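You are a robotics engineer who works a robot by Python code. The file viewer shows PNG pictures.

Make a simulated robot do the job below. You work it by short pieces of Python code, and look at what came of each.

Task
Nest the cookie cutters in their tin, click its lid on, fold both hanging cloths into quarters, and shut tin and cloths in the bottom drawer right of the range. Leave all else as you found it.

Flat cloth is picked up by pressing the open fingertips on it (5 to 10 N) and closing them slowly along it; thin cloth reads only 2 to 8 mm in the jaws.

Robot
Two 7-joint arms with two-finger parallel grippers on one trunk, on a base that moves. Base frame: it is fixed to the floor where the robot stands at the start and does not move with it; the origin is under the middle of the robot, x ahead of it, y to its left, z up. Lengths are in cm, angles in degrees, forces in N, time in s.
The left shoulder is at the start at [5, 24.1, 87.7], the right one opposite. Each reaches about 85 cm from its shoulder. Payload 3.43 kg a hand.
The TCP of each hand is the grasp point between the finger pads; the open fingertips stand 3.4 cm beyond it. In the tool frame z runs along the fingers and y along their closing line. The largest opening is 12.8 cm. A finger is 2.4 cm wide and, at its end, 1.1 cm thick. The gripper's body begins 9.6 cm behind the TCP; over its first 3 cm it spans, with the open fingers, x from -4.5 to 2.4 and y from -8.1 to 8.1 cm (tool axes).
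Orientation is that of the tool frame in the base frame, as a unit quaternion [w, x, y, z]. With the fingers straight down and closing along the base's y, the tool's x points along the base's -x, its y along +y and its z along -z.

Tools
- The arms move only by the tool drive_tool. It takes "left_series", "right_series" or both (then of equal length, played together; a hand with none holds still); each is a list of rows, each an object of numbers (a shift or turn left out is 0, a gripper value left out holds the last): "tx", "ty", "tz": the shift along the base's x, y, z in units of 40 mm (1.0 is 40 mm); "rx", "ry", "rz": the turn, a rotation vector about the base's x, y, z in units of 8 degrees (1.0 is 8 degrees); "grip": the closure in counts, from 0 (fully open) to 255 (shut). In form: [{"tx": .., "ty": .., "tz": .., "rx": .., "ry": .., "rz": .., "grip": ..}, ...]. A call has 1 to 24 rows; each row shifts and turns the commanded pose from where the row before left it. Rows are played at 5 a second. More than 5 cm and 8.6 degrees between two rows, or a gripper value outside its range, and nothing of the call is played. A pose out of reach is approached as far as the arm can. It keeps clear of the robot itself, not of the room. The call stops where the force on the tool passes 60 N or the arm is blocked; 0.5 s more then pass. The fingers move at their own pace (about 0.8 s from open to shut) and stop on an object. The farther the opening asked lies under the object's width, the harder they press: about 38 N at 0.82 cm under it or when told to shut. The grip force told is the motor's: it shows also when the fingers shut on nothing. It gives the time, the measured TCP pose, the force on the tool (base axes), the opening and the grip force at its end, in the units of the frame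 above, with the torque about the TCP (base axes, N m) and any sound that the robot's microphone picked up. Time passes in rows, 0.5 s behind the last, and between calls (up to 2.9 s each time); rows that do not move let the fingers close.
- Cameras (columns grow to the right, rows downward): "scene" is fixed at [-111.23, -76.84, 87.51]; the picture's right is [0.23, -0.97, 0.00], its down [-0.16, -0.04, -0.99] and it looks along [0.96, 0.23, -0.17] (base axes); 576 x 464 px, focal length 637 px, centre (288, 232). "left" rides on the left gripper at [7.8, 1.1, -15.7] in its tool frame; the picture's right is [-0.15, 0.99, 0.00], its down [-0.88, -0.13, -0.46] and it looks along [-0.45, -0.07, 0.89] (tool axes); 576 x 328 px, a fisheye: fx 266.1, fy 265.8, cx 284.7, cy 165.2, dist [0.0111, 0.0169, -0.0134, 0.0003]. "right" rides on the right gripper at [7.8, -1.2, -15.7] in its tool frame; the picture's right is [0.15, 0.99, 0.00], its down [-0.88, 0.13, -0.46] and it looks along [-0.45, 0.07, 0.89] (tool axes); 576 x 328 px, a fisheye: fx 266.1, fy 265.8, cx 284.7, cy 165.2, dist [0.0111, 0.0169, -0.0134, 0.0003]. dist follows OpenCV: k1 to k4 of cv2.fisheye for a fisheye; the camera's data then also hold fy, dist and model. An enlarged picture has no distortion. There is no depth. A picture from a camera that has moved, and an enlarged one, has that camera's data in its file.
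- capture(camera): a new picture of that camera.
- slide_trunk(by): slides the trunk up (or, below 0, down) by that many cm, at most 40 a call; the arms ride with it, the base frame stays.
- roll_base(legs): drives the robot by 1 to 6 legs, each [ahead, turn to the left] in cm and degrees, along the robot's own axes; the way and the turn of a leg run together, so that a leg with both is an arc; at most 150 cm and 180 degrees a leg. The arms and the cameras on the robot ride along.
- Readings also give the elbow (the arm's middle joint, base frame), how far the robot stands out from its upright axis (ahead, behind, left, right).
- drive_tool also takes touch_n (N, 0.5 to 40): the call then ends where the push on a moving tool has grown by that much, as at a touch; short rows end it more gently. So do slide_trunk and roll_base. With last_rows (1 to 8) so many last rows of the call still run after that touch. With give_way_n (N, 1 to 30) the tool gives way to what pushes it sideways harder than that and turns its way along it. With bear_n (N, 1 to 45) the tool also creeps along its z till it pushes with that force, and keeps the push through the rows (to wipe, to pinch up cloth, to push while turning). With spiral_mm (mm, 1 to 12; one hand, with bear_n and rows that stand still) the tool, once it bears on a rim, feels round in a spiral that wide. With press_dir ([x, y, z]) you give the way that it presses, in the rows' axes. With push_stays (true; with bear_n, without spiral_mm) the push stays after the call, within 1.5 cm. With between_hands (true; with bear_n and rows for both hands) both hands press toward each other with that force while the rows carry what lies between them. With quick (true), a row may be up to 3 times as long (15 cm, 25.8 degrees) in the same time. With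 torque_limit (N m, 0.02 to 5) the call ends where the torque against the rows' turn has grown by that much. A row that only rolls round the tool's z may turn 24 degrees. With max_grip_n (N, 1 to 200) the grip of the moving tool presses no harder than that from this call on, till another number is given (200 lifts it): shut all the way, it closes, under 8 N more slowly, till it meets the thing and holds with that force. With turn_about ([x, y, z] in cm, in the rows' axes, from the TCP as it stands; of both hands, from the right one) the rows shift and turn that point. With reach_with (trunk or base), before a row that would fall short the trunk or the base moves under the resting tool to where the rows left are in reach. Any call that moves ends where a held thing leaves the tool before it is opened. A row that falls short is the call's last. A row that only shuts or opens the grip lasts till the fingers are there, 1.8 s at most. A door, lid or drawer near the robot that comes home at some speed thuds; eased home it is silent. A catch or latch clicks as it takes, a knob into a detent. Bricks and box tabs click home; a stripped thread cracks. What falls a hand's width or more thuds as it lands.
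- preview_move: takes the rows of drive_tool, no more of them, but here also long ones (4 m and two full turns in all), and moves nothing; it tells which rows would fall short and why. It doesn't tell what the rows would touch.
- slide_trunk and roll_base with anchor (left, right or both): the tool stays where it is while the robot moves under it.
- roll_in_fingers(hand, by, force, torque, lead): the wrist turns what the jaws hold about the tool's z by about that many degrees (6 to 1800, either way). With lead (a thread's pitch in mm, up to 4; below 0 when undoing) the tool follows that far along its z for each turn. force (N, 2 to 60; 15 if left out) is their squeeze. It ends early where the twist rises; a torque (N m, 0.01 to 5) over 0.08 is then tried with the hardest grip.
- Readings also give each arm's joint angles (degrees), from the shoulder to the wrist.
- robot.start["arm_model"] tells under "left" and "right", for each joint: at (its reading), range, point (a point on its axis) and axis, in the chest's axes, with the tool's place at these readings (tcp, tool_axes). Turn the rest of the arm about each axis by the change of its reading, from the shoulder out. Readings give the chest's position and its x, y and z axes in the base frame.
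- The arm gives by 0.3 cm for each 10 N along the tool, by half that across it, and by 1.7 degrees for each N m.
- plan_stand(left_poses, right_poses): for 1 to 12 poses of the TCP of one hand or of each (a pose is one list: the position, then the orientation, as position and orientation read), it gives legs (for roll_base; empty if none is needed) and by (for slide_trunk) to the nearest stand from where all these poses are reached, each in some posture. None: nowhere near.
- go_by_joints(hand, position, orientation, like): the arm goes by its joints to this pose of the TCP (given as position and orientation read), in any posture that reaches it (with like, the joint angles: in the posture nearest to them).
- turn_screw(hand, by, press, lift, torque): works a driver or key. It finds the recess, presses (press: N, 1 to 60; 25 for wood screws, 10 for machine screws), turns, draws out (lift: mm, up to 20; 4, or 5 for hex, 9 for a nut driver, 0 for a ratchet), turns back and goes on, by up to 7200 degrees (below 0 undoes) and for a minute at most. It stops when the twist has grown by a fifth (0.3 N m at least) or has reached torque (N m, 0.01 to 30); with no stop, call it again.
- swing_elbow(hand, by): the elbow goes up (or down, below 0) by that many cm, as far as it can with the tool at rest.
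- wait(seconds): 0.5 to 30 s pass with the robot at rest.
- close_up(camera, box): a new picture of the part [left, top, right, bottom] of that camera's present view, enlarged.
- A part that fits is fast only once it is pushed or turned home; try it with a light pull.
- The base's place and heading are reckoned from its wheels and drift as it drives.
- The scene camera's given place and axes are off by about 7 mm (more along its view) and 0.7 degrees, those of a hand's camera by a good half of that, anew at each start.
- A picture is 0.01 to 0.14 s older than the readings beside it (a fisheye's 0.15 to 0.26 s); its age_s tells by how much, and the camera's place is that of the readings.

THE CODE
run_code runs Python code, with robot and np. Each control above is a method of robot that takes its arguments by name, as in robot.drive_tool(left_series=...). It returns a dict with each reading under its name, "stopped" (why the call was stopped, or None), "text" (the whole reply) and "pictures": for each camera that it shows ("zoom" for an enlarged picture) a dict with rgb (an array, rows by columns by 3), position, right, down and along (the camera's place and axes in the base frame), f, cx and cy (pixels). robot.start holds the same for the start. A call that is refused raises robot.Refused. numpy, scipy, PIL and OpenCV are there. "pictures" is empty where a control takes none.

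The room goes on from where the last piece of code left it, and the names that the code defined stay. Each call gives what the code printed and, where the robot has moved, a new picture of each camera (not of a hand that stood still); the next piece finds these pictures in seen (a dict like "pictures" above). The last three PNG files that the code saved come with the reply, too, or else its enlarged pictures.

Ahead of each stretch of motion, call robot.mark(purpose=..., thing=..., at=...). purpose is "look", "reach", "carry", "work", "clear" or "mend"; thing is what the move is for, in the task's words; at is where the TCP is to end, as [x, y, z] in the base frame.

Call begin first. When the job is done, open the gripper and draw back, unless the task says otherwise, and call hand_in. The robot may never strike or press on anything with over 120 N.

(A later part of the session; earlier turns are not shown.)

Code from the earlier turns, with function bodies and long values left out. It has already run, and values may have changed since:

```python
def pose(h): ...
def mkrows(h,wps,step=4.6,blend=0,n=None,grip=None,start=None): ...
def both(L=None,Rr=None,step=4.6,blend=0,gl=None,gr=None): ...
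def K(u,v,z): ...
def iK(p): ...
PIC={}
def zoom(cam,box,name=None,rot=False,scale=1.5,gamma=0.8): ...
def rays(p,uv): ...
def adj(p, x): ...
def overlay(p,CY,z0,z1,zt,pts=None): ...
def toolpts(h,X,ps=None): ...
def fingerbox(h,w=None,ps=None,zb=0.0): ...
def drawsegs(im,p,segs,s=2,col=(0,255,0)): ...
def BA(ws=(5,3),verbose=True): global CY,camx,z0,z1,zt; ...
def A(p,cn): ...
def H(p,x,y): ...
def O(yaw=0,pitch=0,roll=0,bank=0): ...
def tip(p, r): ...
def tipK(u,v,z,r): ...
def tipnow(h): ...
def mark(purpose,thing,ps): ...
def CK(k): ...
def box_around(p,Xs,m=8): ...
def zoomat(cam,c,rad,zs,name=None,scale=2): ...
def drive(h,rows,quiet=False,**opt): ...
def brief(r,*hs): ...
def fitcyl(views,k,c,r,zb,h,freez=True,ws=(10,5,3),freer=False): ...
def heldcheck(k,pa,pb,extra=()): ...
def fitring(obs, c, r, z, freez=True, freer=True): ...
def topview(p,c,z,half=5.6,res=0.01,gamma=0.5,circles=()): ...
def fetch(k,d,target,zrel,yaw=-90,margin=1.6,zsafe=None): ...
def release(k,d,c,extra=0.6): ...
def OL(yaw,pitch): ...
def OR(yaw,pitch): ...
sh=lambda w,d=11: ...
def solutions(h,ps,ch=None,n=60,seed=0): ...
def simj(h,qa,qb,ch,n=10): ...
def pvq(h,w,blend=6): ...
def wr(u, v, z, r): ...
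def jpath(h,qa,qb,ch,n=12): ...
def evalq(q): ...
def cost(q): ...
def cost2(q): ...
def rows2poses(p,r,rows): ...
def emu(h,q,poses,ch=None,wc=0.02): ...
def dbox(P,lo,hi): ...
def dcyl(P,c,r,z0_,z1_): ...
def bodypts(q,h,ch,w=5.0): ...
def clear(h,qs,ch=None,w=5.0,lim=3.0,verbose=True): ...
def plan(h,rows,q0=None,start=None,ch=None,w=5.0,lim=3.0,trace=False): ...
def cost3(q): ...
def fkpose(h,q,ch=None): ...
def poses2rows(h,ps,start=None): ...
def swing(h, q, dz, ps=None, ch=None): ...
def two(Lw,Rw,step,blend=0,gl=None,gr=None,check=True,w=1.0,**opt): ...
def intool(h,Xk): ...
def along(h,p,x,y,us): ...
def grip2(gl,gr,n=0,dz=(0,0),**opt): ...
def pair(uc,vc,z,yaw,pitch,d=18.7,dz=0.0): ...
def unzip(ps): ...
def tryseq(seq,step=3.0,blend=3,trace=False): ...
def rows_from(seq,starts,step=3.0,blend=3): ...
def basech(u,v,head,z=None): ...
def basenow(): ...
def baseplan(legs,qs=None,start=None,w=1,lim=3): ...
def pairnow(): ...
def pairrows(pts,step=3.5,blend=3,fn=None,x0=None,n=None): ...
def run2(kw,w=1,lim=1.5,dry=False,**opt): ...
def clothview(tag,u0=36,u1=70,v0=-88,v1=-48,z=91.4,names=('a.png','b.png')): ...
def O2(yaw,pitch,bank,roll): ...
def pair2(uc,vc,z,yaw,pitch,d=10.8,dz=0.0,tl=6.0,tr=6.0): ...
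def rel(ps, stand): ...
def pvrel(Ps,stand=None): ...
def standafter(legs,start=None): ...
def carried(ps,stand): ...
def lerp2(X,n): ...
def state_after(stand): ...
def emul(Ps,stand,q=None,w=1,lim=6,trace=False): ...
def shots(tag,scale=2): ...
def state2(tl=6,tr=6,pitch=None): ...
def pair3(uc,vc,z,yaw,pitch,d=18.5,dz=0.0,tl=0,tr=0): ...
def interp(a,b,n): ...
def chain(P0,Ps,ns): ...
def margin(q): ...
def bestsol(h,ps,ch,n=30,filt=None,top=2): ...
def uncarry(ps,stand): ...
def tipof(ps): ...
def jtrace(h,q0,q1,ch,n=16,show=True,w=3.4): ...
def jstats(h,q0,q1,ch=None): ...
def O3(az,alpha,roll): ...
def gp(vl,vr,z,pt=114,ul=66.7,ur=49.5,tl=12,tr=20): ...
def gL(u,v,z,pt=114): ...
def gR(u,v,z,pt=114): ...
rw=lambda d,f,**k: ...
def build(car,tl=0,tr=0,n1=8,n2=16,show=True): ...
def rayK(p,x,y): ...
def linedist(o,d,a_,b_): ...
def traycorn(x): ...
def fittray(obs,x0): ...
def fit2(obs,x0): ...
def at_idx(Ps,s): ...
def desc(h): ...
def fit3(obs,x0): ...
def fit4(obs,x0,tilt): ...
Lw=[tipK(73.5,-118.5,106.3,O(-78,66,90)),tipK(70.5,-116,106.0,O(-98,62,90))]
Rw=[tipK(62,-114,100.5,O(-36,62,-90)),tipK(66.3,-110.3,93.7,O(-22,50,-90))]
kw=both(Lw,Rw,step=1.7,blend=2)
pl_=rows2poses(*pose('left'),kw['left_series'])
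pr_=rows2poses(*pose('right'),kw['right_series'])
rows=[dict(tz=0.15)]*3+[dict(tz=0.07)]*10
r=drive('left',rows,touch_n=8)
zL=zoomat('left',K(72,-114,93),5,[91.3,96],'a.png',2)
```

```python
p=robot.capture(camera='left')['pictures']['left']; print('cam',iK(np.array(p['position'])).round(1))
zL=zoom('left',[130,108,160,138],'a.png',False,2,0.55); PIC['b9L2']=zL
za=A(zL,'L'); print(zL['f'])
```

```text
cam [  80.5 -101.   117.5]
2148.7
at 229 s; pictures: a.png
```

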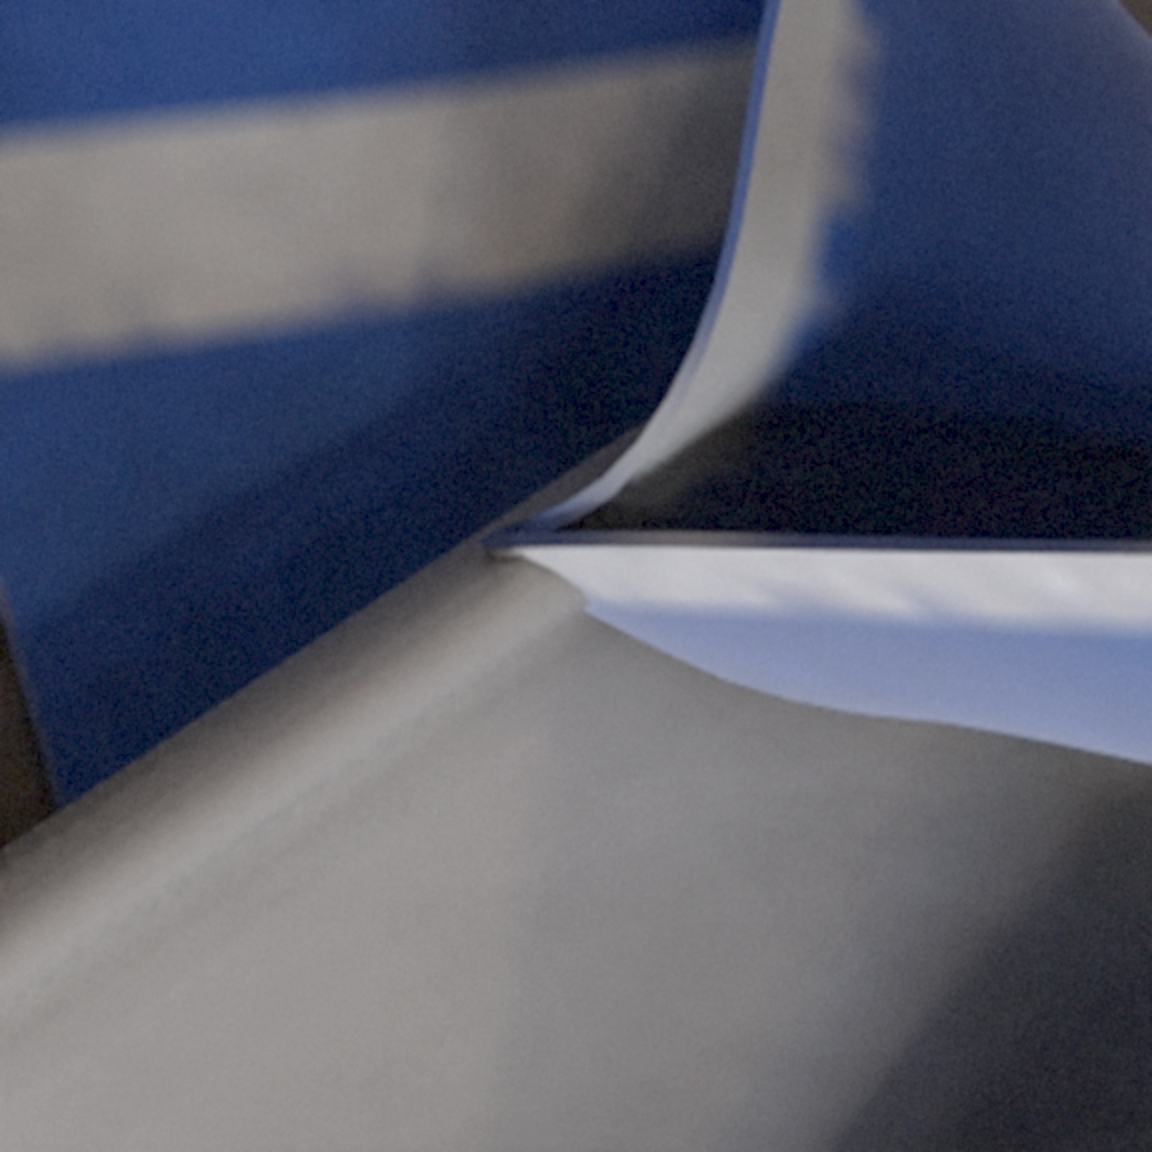

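```python
HK=np.array([73.4,-114.4,92.6])
def Lout(phi,rad,dv=0.5): return HK+np.array([rad*np.sin(np.radians(phi)),dv,rad*np.cos(np.radians(phi))])
Lw=[tipK(72.5,-115.6,105.6,O(-92,63,90)),tipK(*Lout(25,12.9,-0.5),O(-74,68,90)),tipK(*Lout(57,12.7),O(-58,72,90))]
Rw=[tipK(66.4,-110.5,94.6,O(-24,50,-90)),tipK(68.3,-111.8,94.6,O(-38,50,-90)),tipK(69.4,-112.6,93.5,O(-48,50,-90))]
kw=both(Lw,Rw,step=1.8,blend=1.0); print(len(kw['left_series']),[tipof(p).round(1) for p in Lw])
pl_=rows2poses(*pose('left'),kw['left_series']); pr_=rows2poses(*pose('right'),kw['right_series'])
def inner(ps): return iK(ps[0]+ps[1].apply([-1.2,0,3.4]))
print('free span',[round(float(np.linalg.norm(inner(a_)-inner(b_))),1) for a_,b_ in zip(pl_,pr_)])
print('to hook',[round(float(np.linalg.norm(tipof(a_)-HK)),1) for a_ in pl_])
run2(kw,w=0.3,lim=4,dry=True)
LE=tipK(*Lout(57,15.3),O(-58,72,90)); print(tipof(LE),np.linalg.norm(inner(LE)-inner(Rw[-1])))
print(robot.preview_move(left_series=poses2rows('left',Lw+[LE]),right_series=poses2rows('right',Rw+[tipK(69.4,-112.6,92.4,O(-48,50,-90))]))['text'][:300])
```

```text
16 [array([  72.5, -115.6,  105.6]), array([  78.9, -114.9,  104.3]), array([  84.1, -113.9,   99.5])]
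free span [15.3, 14.2, 13.3, 13.2, 13.2, 13.2, 13.3, 13.5, 13.7, 13.7, 13.7, 13.7, 13.9, 14.1, 14.3, 14.4]
to hook [14.8, 14.0, 13.2, 12.9, 12.7, 12.6, 12.6, 12.7, 12.8, 12.7, 12.5, 12.3, 12.3, 12.4, 12.6, 12.7]
left 16 rows; max err 0.0 0.0 end q [ 63.  29. -70.  71.  10. -28. -30.] elbow [ 65. -63. 110.]
   left close: {}
right 16 rows; max err 0.0 0.0 end q [ 48. -15. -43.  63. -15. -75. -39.] elbow [ 26. -98. 104.]
   right close: {('body', 'tin'): (2.8, 15), ('body', 'tin0'): (2.8, 15), ('fingers', 'counter'): (1.3, 0)}
  -> every row is in reach
[  86.23 -113.9   100.93] 16.894478322795415
every row is in reach
at 229 s; pictures: scene
```

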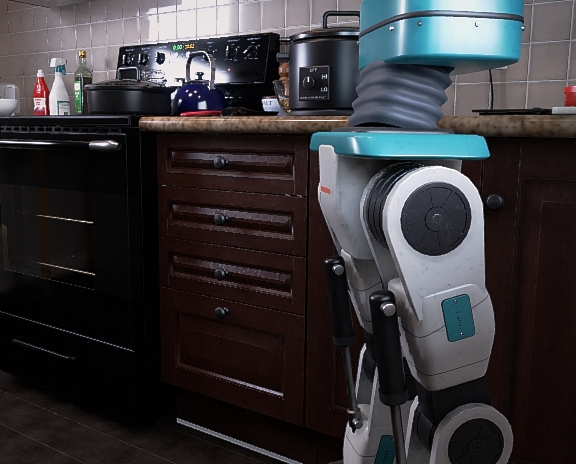

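```python
mark('mend','blue cloth',LE)
r=run2(kw,w=0.3,lim=1)
if r:
    r=drive('right',[dict() for _ in range(6)],bear_n=12,press_dir=[0,0,-1],push_stays=True)
    shots('b10')
    zL=zoomat('left',K(73,-114,93),4,[91.3,95],'c.png',2); PIC['b10L']=zL
```

```text
left 16 rows; max err 0.0 0.0 end q [ 63.  29. -70.  71.  10. -28. -30.] elbow [ 65. -63. 110.]
   left close: {}
right 16 rows; max err 0.0 0.0 end q [ 48. -15. -43.  63. -15. -75. -39.] elbow [ 26. -98. 104.]
   right close: {}
  -> every row is in reach
t 233.2 stopped: None {}
  left tip [  84.06 -113.9    99.76] F [-2.5, -1.7, 0.3] T [0.34, -0.13, 0.17] open 0.25 gf 38.1 elb [ 64. -63. 110.] j [62, 29, -69, 71, 9, -29, -29]
  right tip [  69.25 -112.33   92.91] F [-1.0, -2.1, 2.0] T [-0.07, -0.19, 0.37] open 0.18 gf 38.2 elb [  26. -104.  107.] j [58, -7, -64, 64, 5, -76, -25]
   {'stops so far': 1}
t 234.6 stopped: None {}
  right tip [  69.29 -112.35   92.83] F [-1.6, -1.1, 12.5] T [-0.22, 0.05, 0.04] open 0.18 gf 37.9 elb [  26. -104.  107.] j [58, -8, -64, 63, 4, -76, -25]
   {'left_mean force': [-2.42, -2.06, 0.4], 'right_mean force': [-1.22, -0.58, 9.59], 'right_still pressing with': 12, 'stops so far': 1}
at 235 s; pictures: scene, right, left, a.png, b.png, c.png
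```

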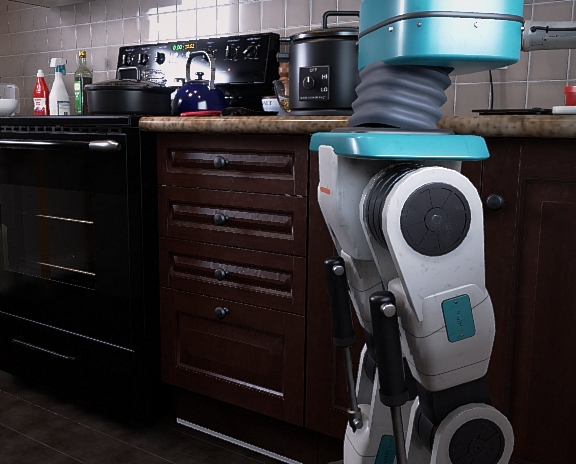

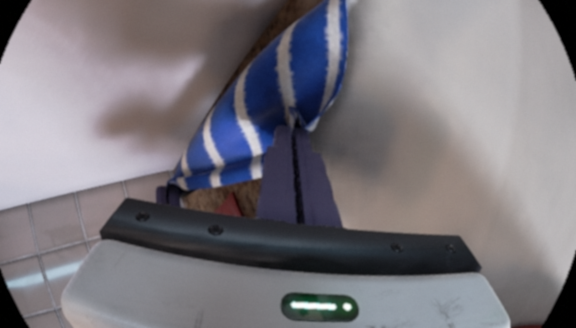

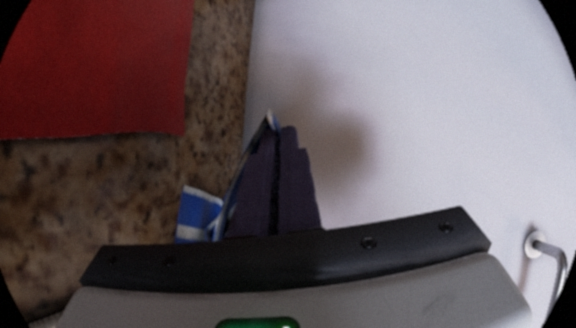

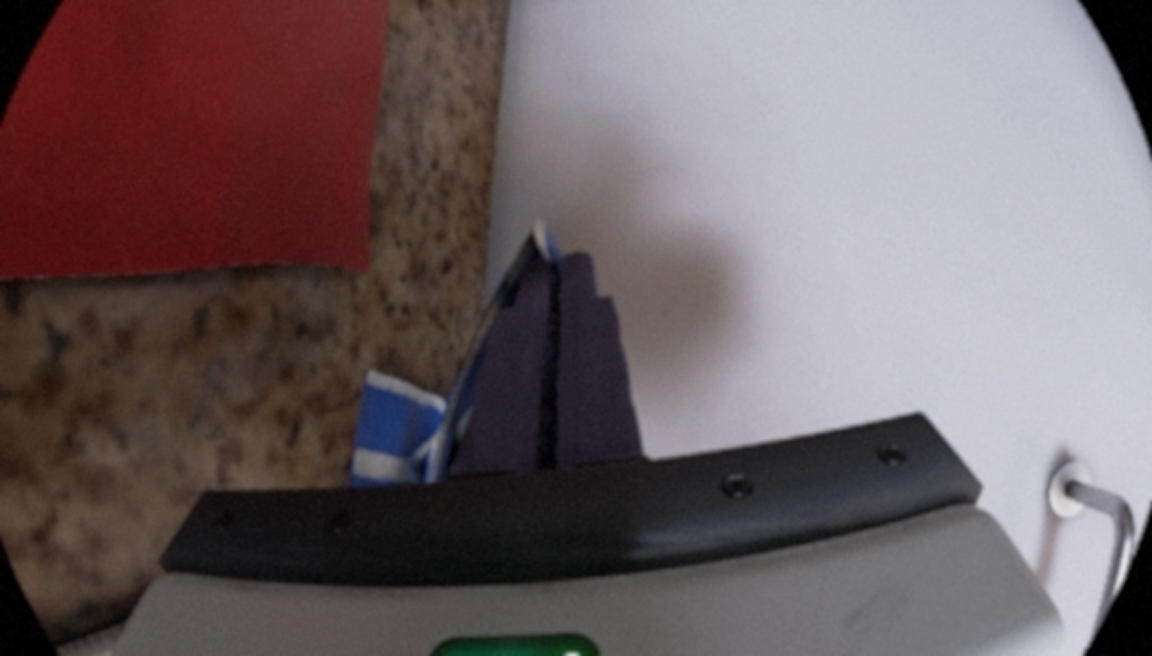

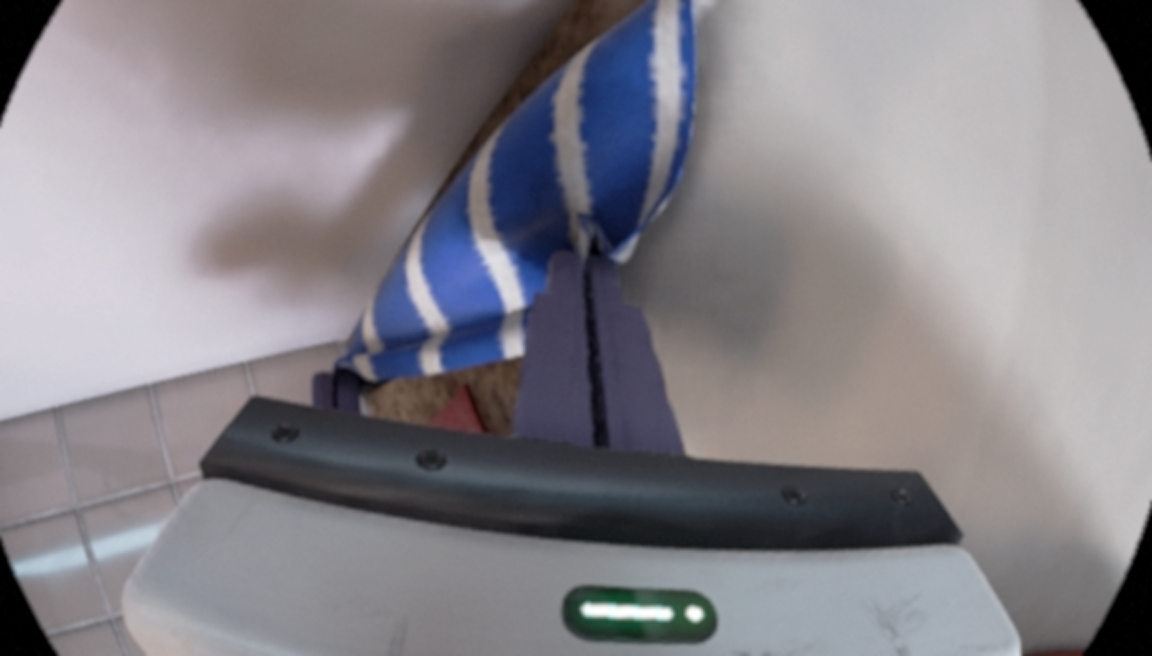

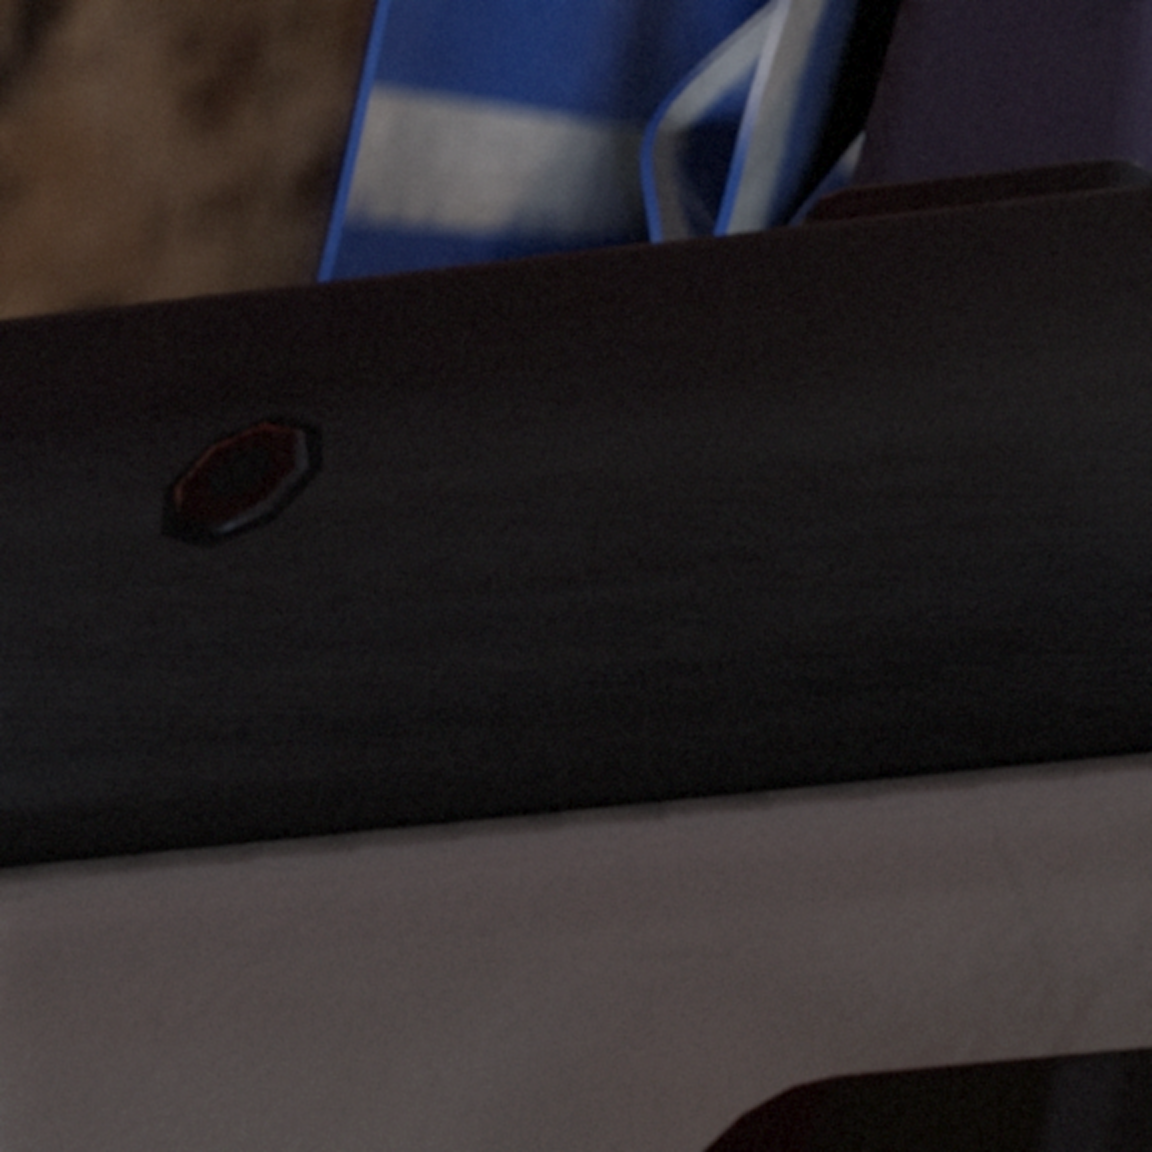

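```python
dvec=K(np.sin(np.radians(57)),0,np.cos(np.radians(57)))
rows=[rw(dvec/4,0.25) for _ in range(10)]
r=drive('left',rows,touch_n=8); brief(r,'right')
print('to hook',np.linalg.norm(tipnow('left')-HK),'span',np.linalg.norm(inner(pose('left'))-inner(pose('right'))))
zR=zoom('right',[150,100,330,225],'b.png',False,2)
zL=zoom('left',[150,150,270,260],'a.png',False,2)
```

```text
t 237.2 stopped: stopped in row 10 (left hand): the force on the tool changed by as much as was asked; the commanded pose now lies on the row's line, as far along as the tool got {}
  left tip [  85.   -113.98  100.54] F [-1.8, -0.5, -2.6] T [0.17, 0.26, -0.35] open 0.25 gf 38.5 elb [ 65. -63. 111.] j [64, 29, -70, 69, 12, -27, -31]
   {'right_still pressing with': 12, 'stops so far': 1, 'stopped in row 10 (left hand)': "the force on the tool changed by as much as was asked; the commanded pose now lies on the row's line, as far along as the tool got"}
t 237.2 stopped: stopped in row 10 (left hand): the force on the tool changed by as much as was asked; the commanded pose now lies on the row's line, as far along as the tool got {}
  right tip [  69.63 -112.32   92.86] F [4.6, -4.6, 11.7] T [-0.14, -0.1, 0.24] open 0.18 gf 38.1 elb [  26. -104.  107.] j [58, -8, -64, 63, 4, -75, -25]
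   {'right_still pressing with': 12, 'stops so far': 1, 'stopped in row 10 (left hand)': "the force on the tool changed by as much as was asked; the commanded pose now lies on the row's line, as far along as the tool got"}
to hook 14.06555424775514 span 15.818304863933518
at 237 s; pictures: scene, left, b.png, a.png
```

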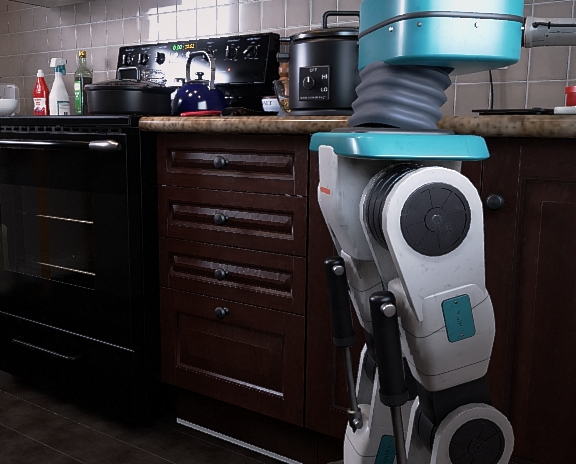

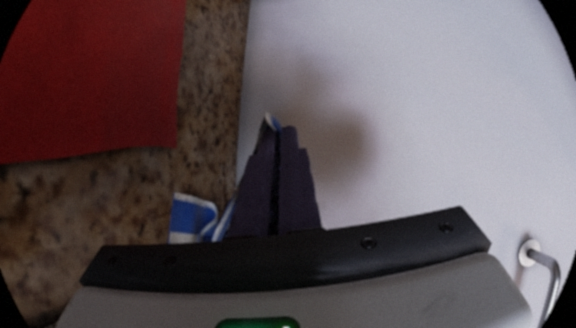

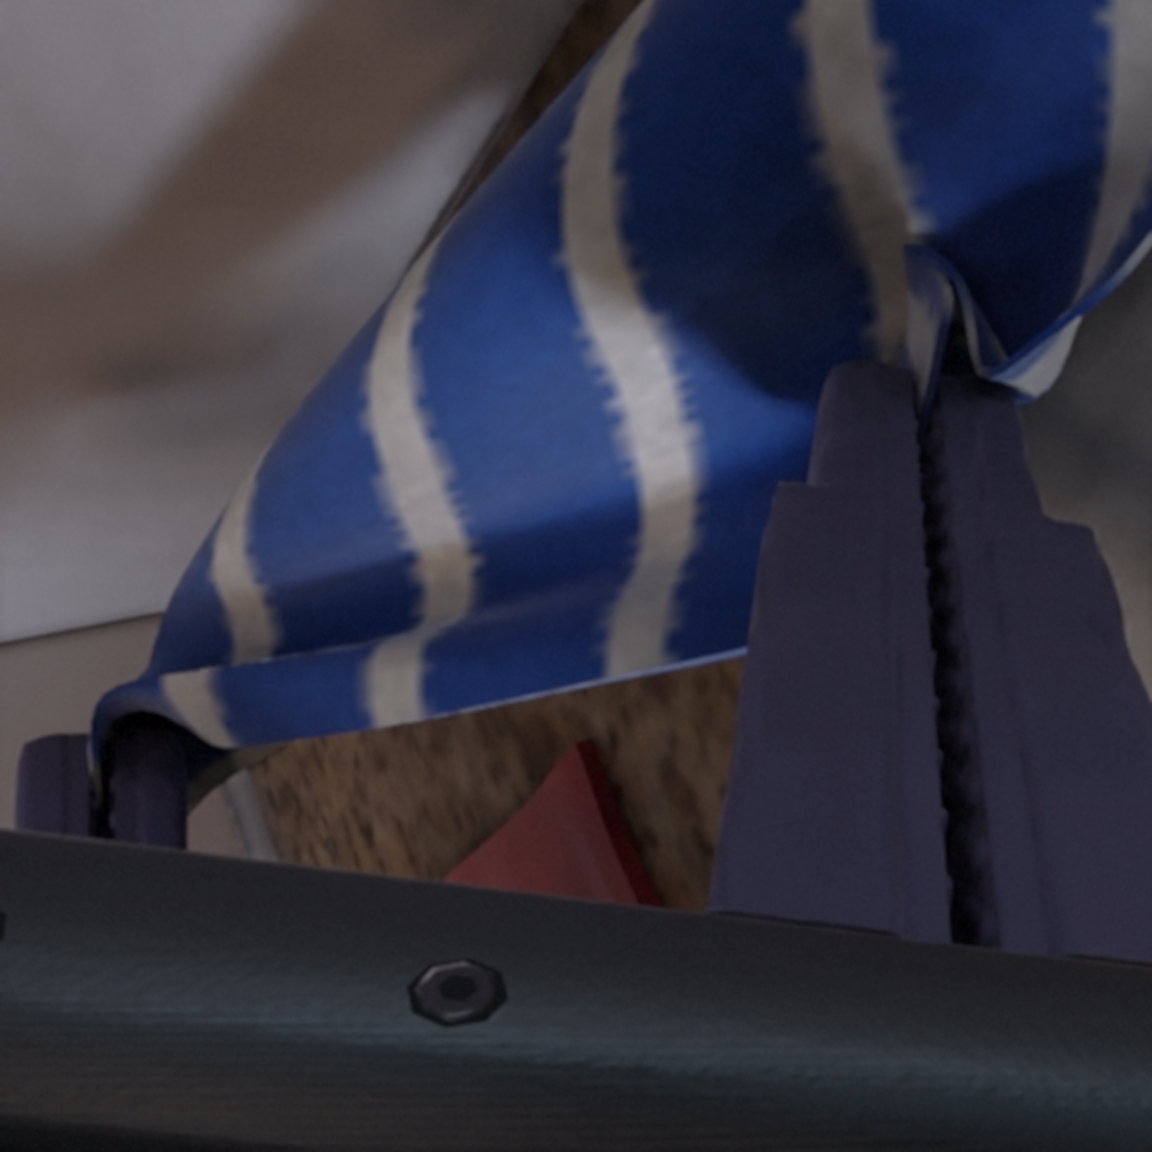

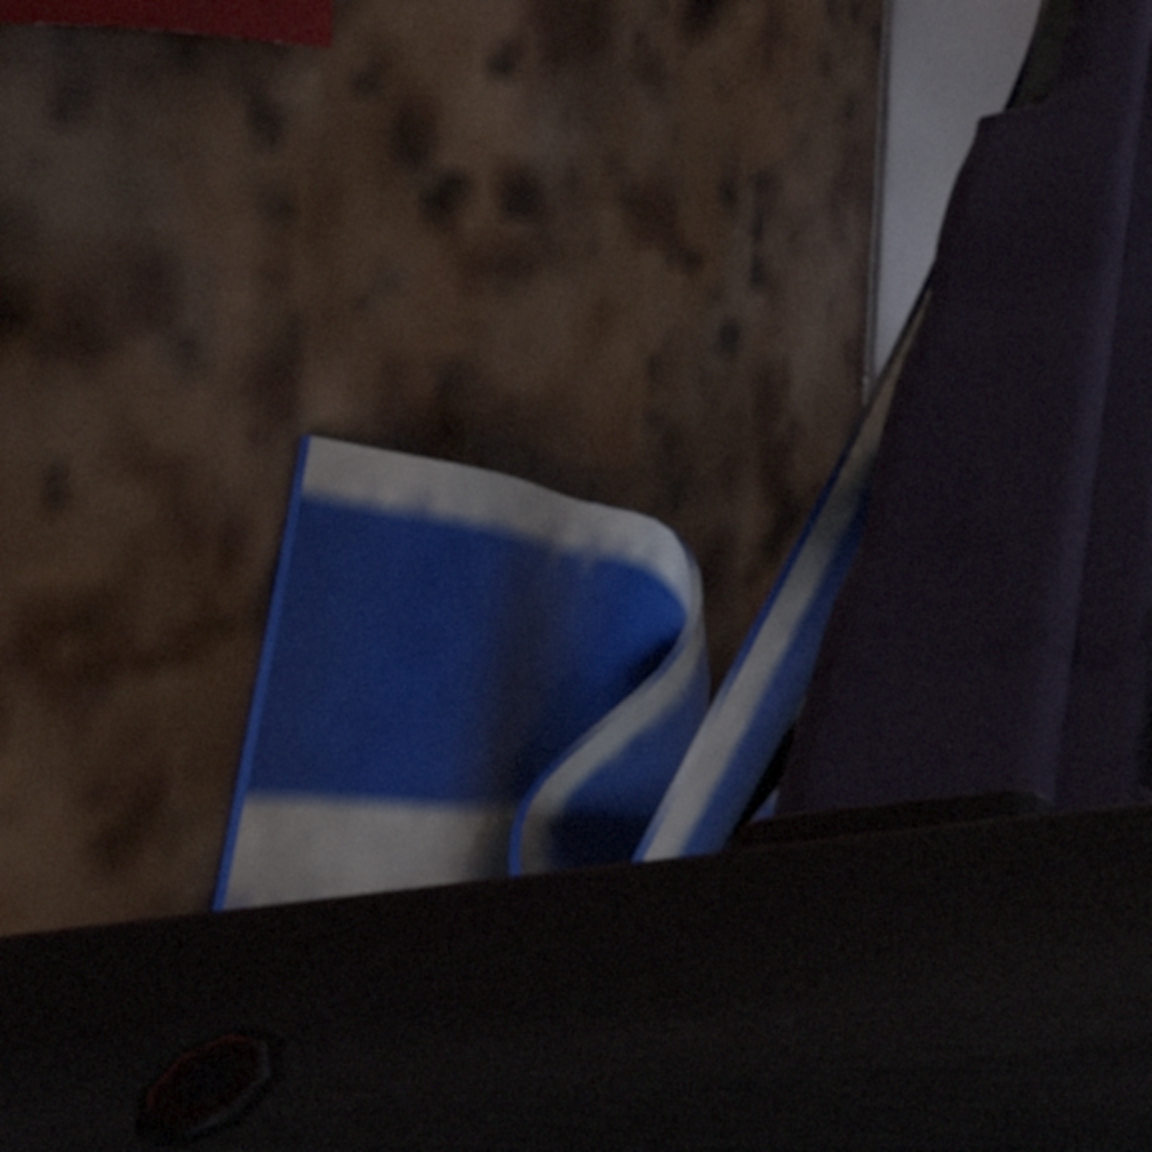

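```python
Lw=[tipK(*Lout(44,13.9,0.3),O(-74,68,90)),tipK(*Lout(28,14.1,-0.3),O(-92,62,90))]
rows=mkrows('left',Lw,1.8,1.0); print(len(rows)); plan('left',rows,w=0.3,lim=3); tx=robot.preview_move(left_series=rows)['text']; print(tx[:200])
if 'every row' in tx:
    r=drive('left',rows,touch_n=8); brief(r,'right')
    shots('b11'); zL=zoomat('left',K(73.5,-114.4,93),3.5,[91.3,95],'c.png',2); PIC['b11L']=zL
```

```text
14
left 14 rows; max err 0.8 0.9 end q [ 105.   20. -145.   51.   32.   32.   -1.] elbow [ 64. -68. 129.]
   left close: {}
every row is in reach
t 241.3 stopped: None {}
  left tip [  80.35 -114.6   105.09] F [-0.5, -1.6, -2.5] T [-0.2, 0.0, 0.02] open 0.25 gf 38.3 elb [ 64. -68. 129.] j [106, 20, -147, 51, 36, 31, -4]
   {'right_still pressing with': 12, 'stops so far': 1}
t 241.3 stopped: None {}
  right tip [  69.58 -112.32   92.83] F [2.8, -3.5, 12.2] T [-0.15, -0.05, 0.19] open 0.18 gf 37.8 elb [  26. -104.  107.] j [58, -8, -64, 63, 4, -75, -25]
   {'right_still pressing with': 12, 'stops so far': 1}
at 241 s; pictures: scene, left, a.png, b.png, c.png
```

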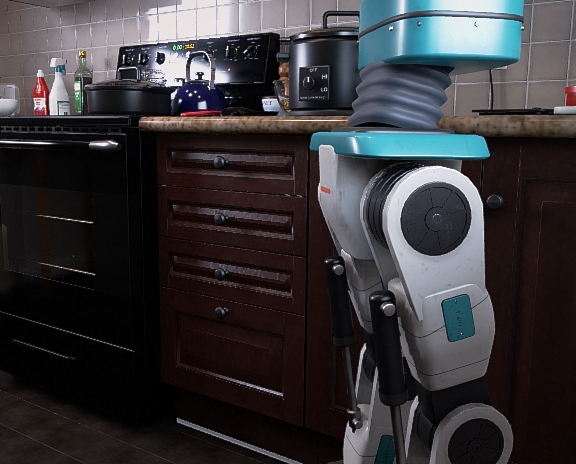

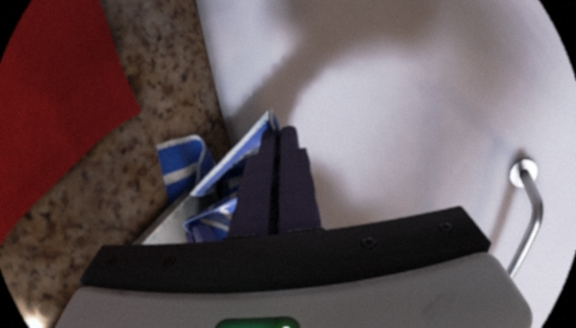

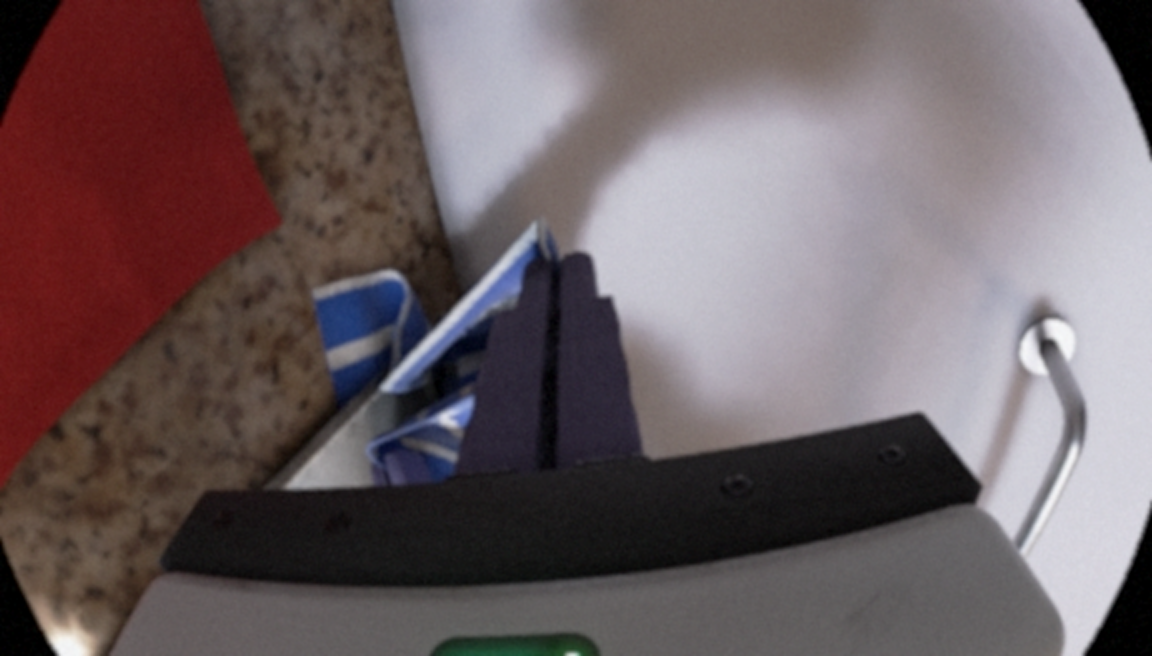

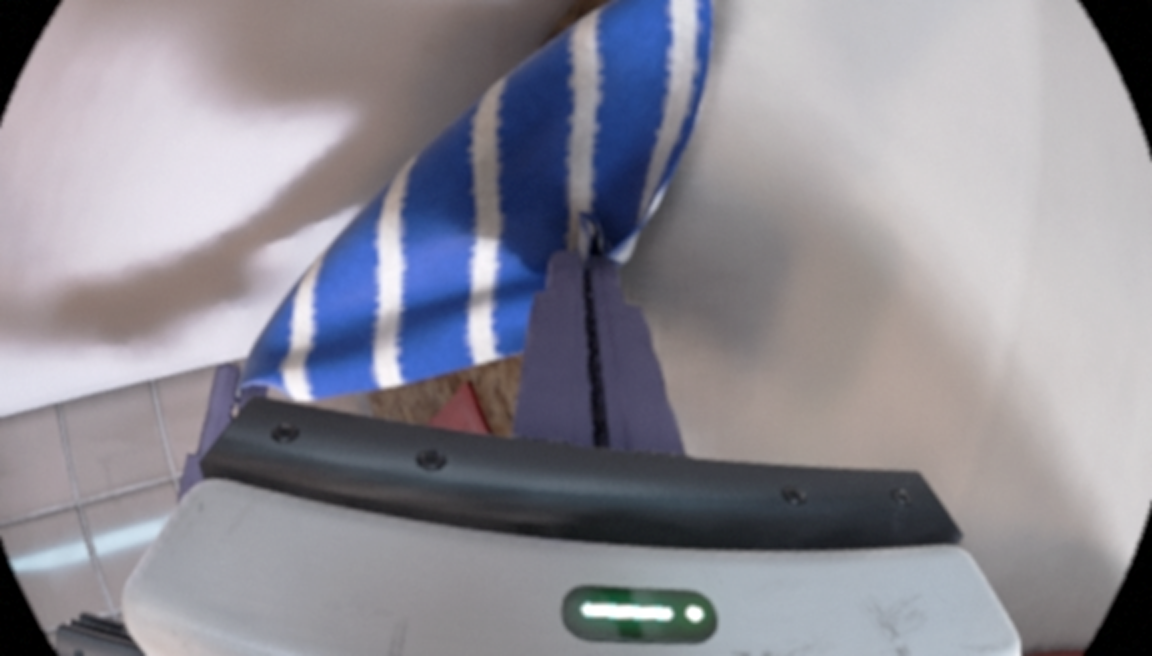

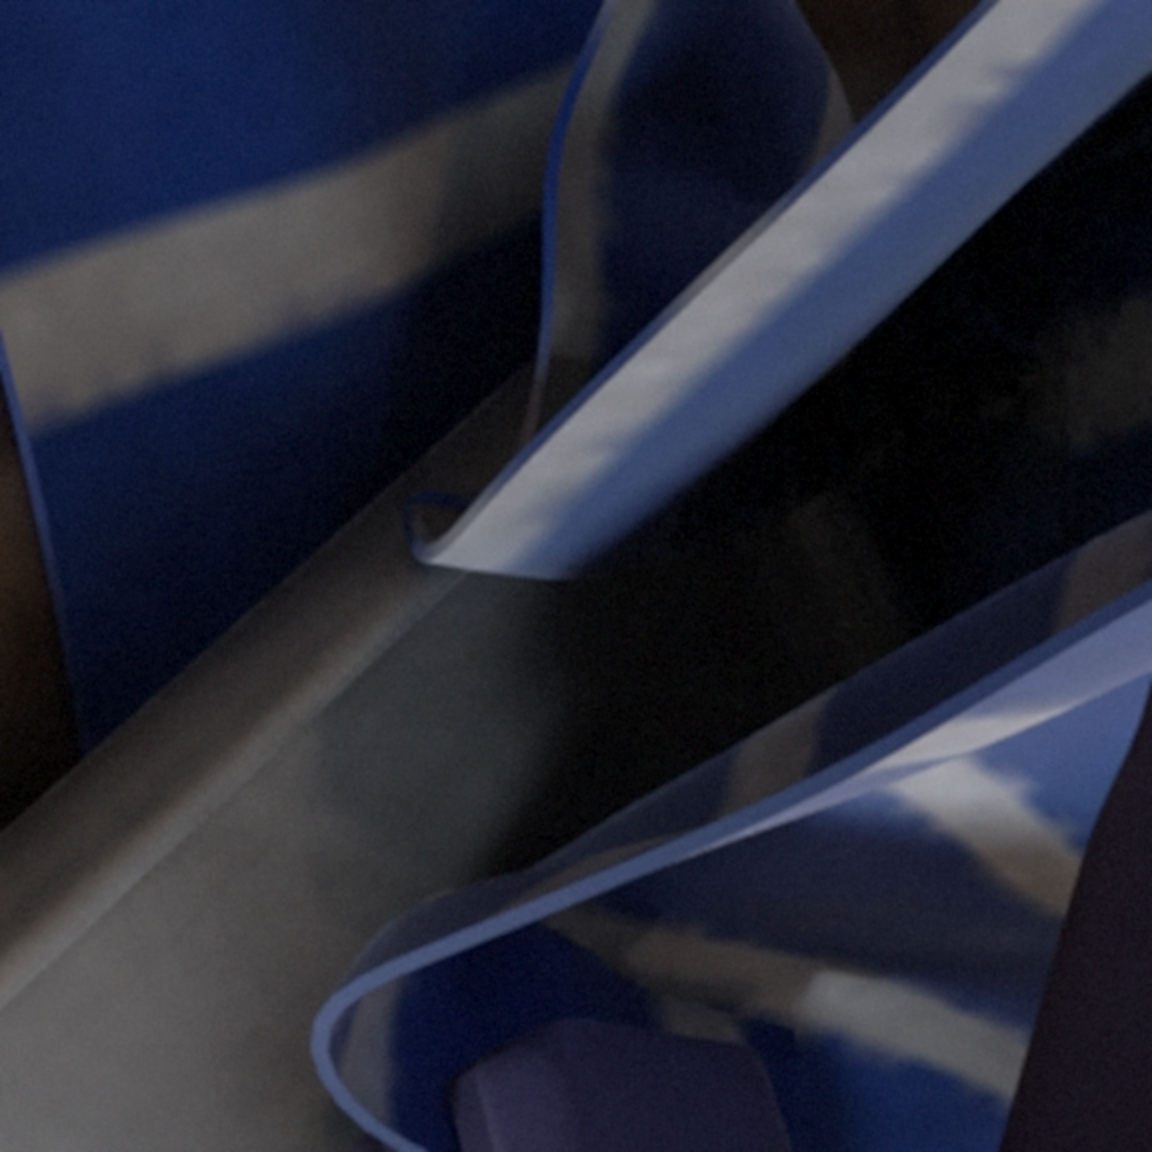

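```python
print(desc('left'),desc('right'))
Lw=[tipK(78,-115.3,107.5,O(-92,62,90)),tipK(77,-115.6,110.0,O(-92,62,90))]
Rw=[tipK(68.8,-112.3,96,O(-48,51,-90)),tipK(66,-112.3,100,O(-48,53,-90))]
kw=both(Lw,Rw,step=1.0,blend=1.0); print(len(kw['left_series']))
r=run2(kw,w=0.3,lim=2)
if r:
    print('to hook',np.linalg.norm(tipnow('left')-HK))
    shots('b12'); zL=zoomat('left',K(73.5,-114.4,94),4,[91.3,97],'c.png',2); PIC['b12L']=zL
```

```text
{'tip': [80.4, -114.6, 105.1], 'az': -91, 'pitch': 62, 'xz': 0.01} {'tip': [69.6, -112.3, 92.8], 'az': -47, 'pitch': 50, 'xz': -0.01}
10
left 10 rows; max err 0.0 0.0 end q [ 112.   22. -140.   59.   20.   26.   10.] elbow [ 64. -67. 132.]
   left close: {}
right 10 rows; max err 0.0 0.0 end q [ 60.  -1. -63.  81.   5. -88. -25.] elbow [  25. -107.  108.]
   right close: {('fingers', 'counter'): (1.1, 0)}
  -> every row is in reach
t 243.7 stopped: None {}
  left tip [  77.03 -115.69  109.89] F [-1.1, -0.9, -4.1] T [-0.02, -0.1, -0.01] open 0.25 gf 37.8 elb [ 65. -66. 131.] j [111, 23, -136, 59, 12, 26, 15]
  right tip [  65.68 -112.34   99.13] F [-1.1, -0.4, 1.4] T [0.09, -0.02, 0.17] open 0.18 gf 37.8 elb [  24. -107.  107.] j [59, -1, -62, 81, 4, -88, -26]
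   {'stops so far': 1}
to hook 17.71004105804856
at 244 s; pictures: scene, right, left, a.png, b.png, c.png
```

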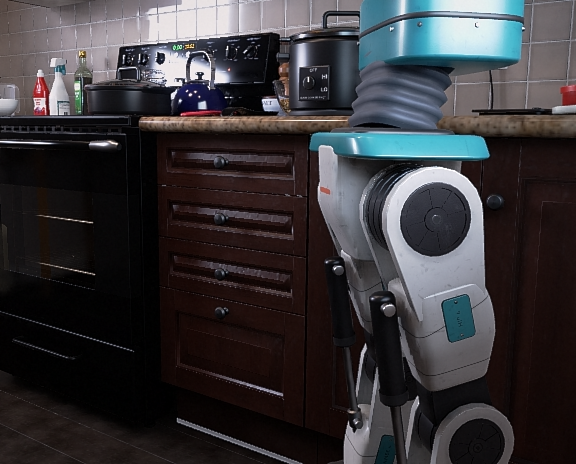

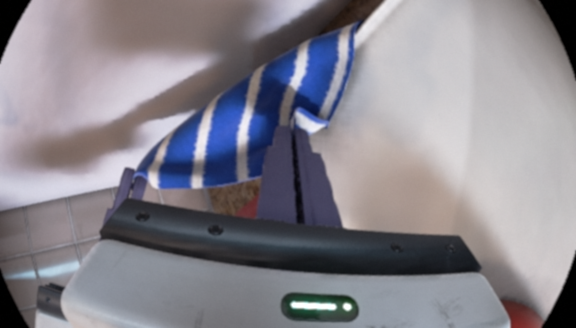

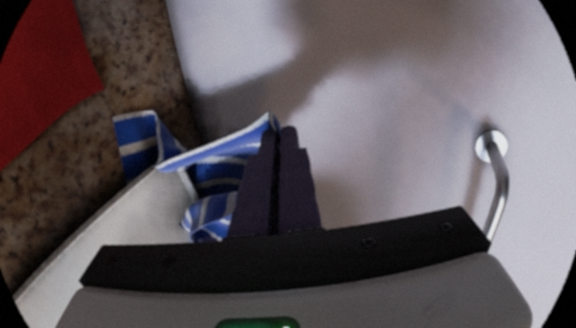

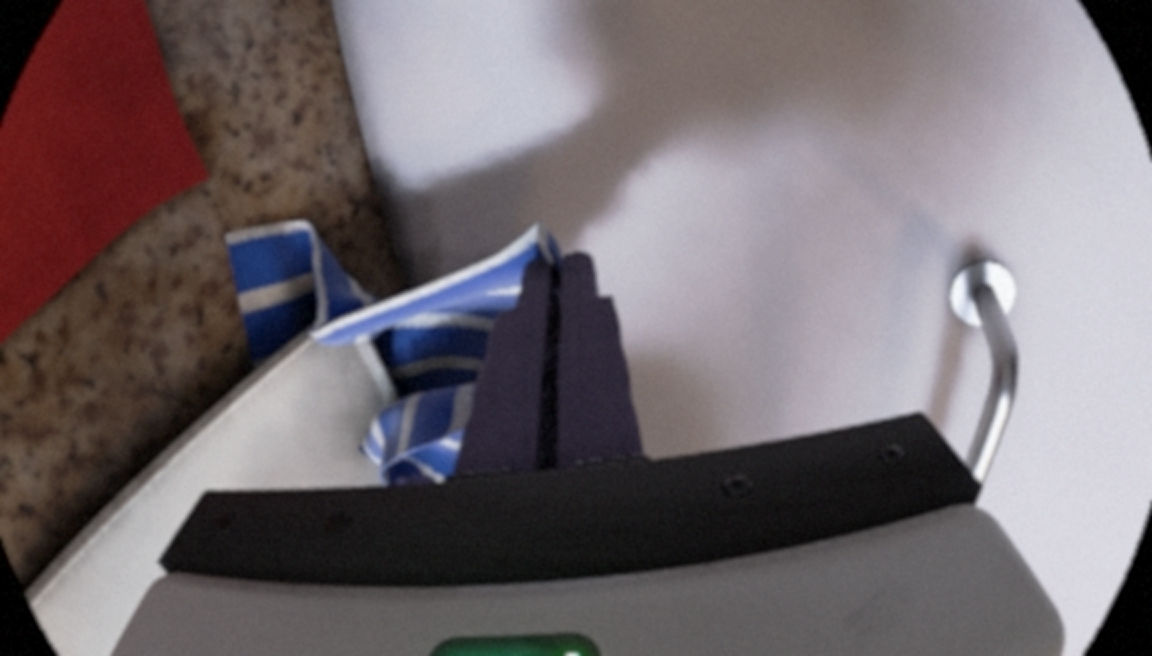

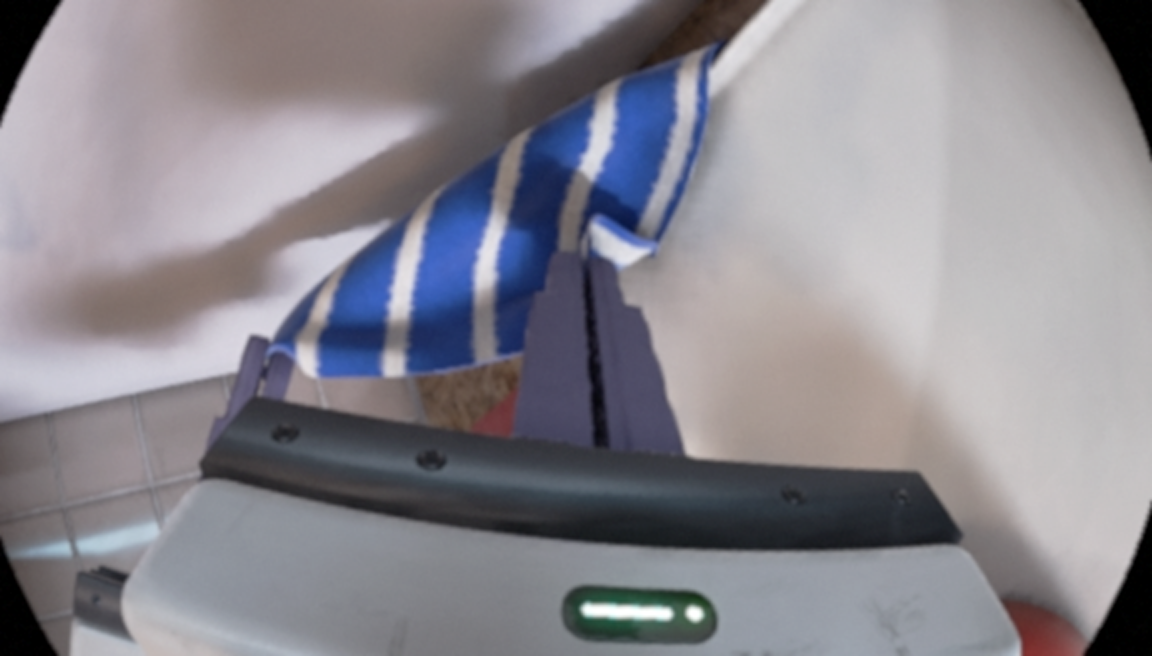

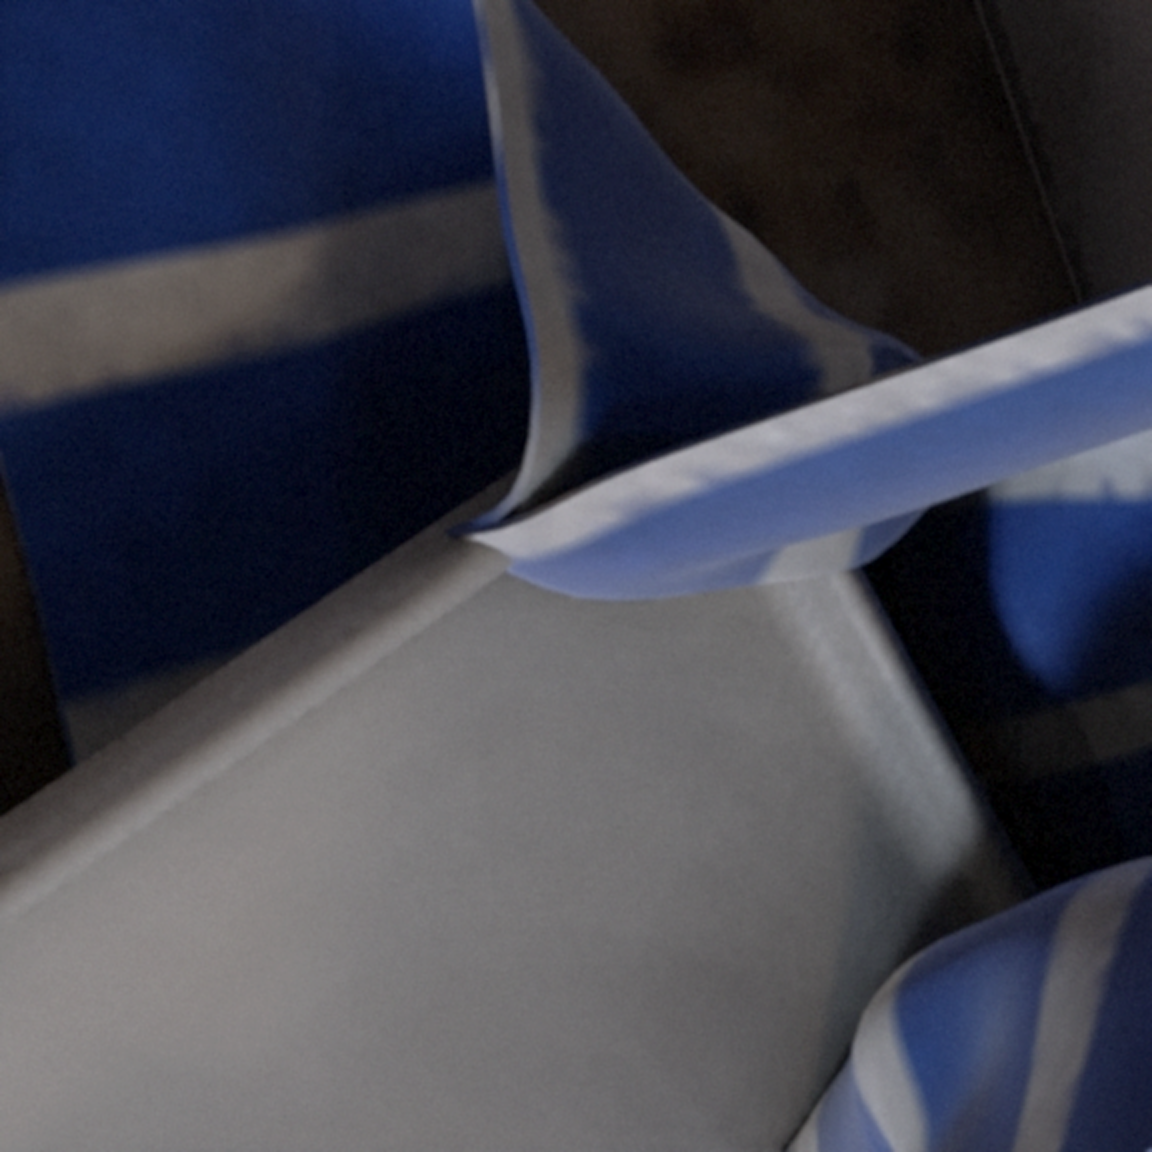

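```python
Lw=[tipK(76,-114.8,106.5,O(-90,62,90)),tipK(74.5,-112.0,106.0,O(-90,62,90))]
Rw=[tipK(67.3,-111.5,96.5,O(-44,50,-90)),tipK(68.8,-110.8,93.7,O(-40,46,-90))]
kw=both(Lw,Rw,step=1.0,blend=1.0); print(len(kw['left_series']))
run2(kw,w=0.3,lim=4,dry=True)
LE=tipK(74.7,-111.7,109,O(-90,62,90)); RE=tipK(68.8,-110.8,92.6,O(-40,46,-90)); print(np.linalg.norm(tipof(LE)-HK),np.linalg.norm(inner(LE)-inner(RE)))
print(robot.preview_move(left_series=poses2rows('left',Lw+[LE]),right_series=poses2rows('right',Rw+[RE]))['text'][:300])
```

```text
9
left 9 rows; max err 0.0 0.0 end q [ 110.   33. -132.   77.    6.   12.   14.] elbow [ 66. -62. 130.]
   left close: {}
right 9 rows; max err 0.0 0.0 end q [ 59.  -3. -63.  70.  12. -77. -33.] elbow [  25. -106.  107.]
   right close: {('body', 'tin'): (3.5, 8), ('body', 'tin0'): (3.5, 8), ('fingers', 'counter'): (1.6, 8)}
  -> every row is in reach
16.671532623007405 16.961839869538714
every row is in reach
at 244 s; pictures: scene
```

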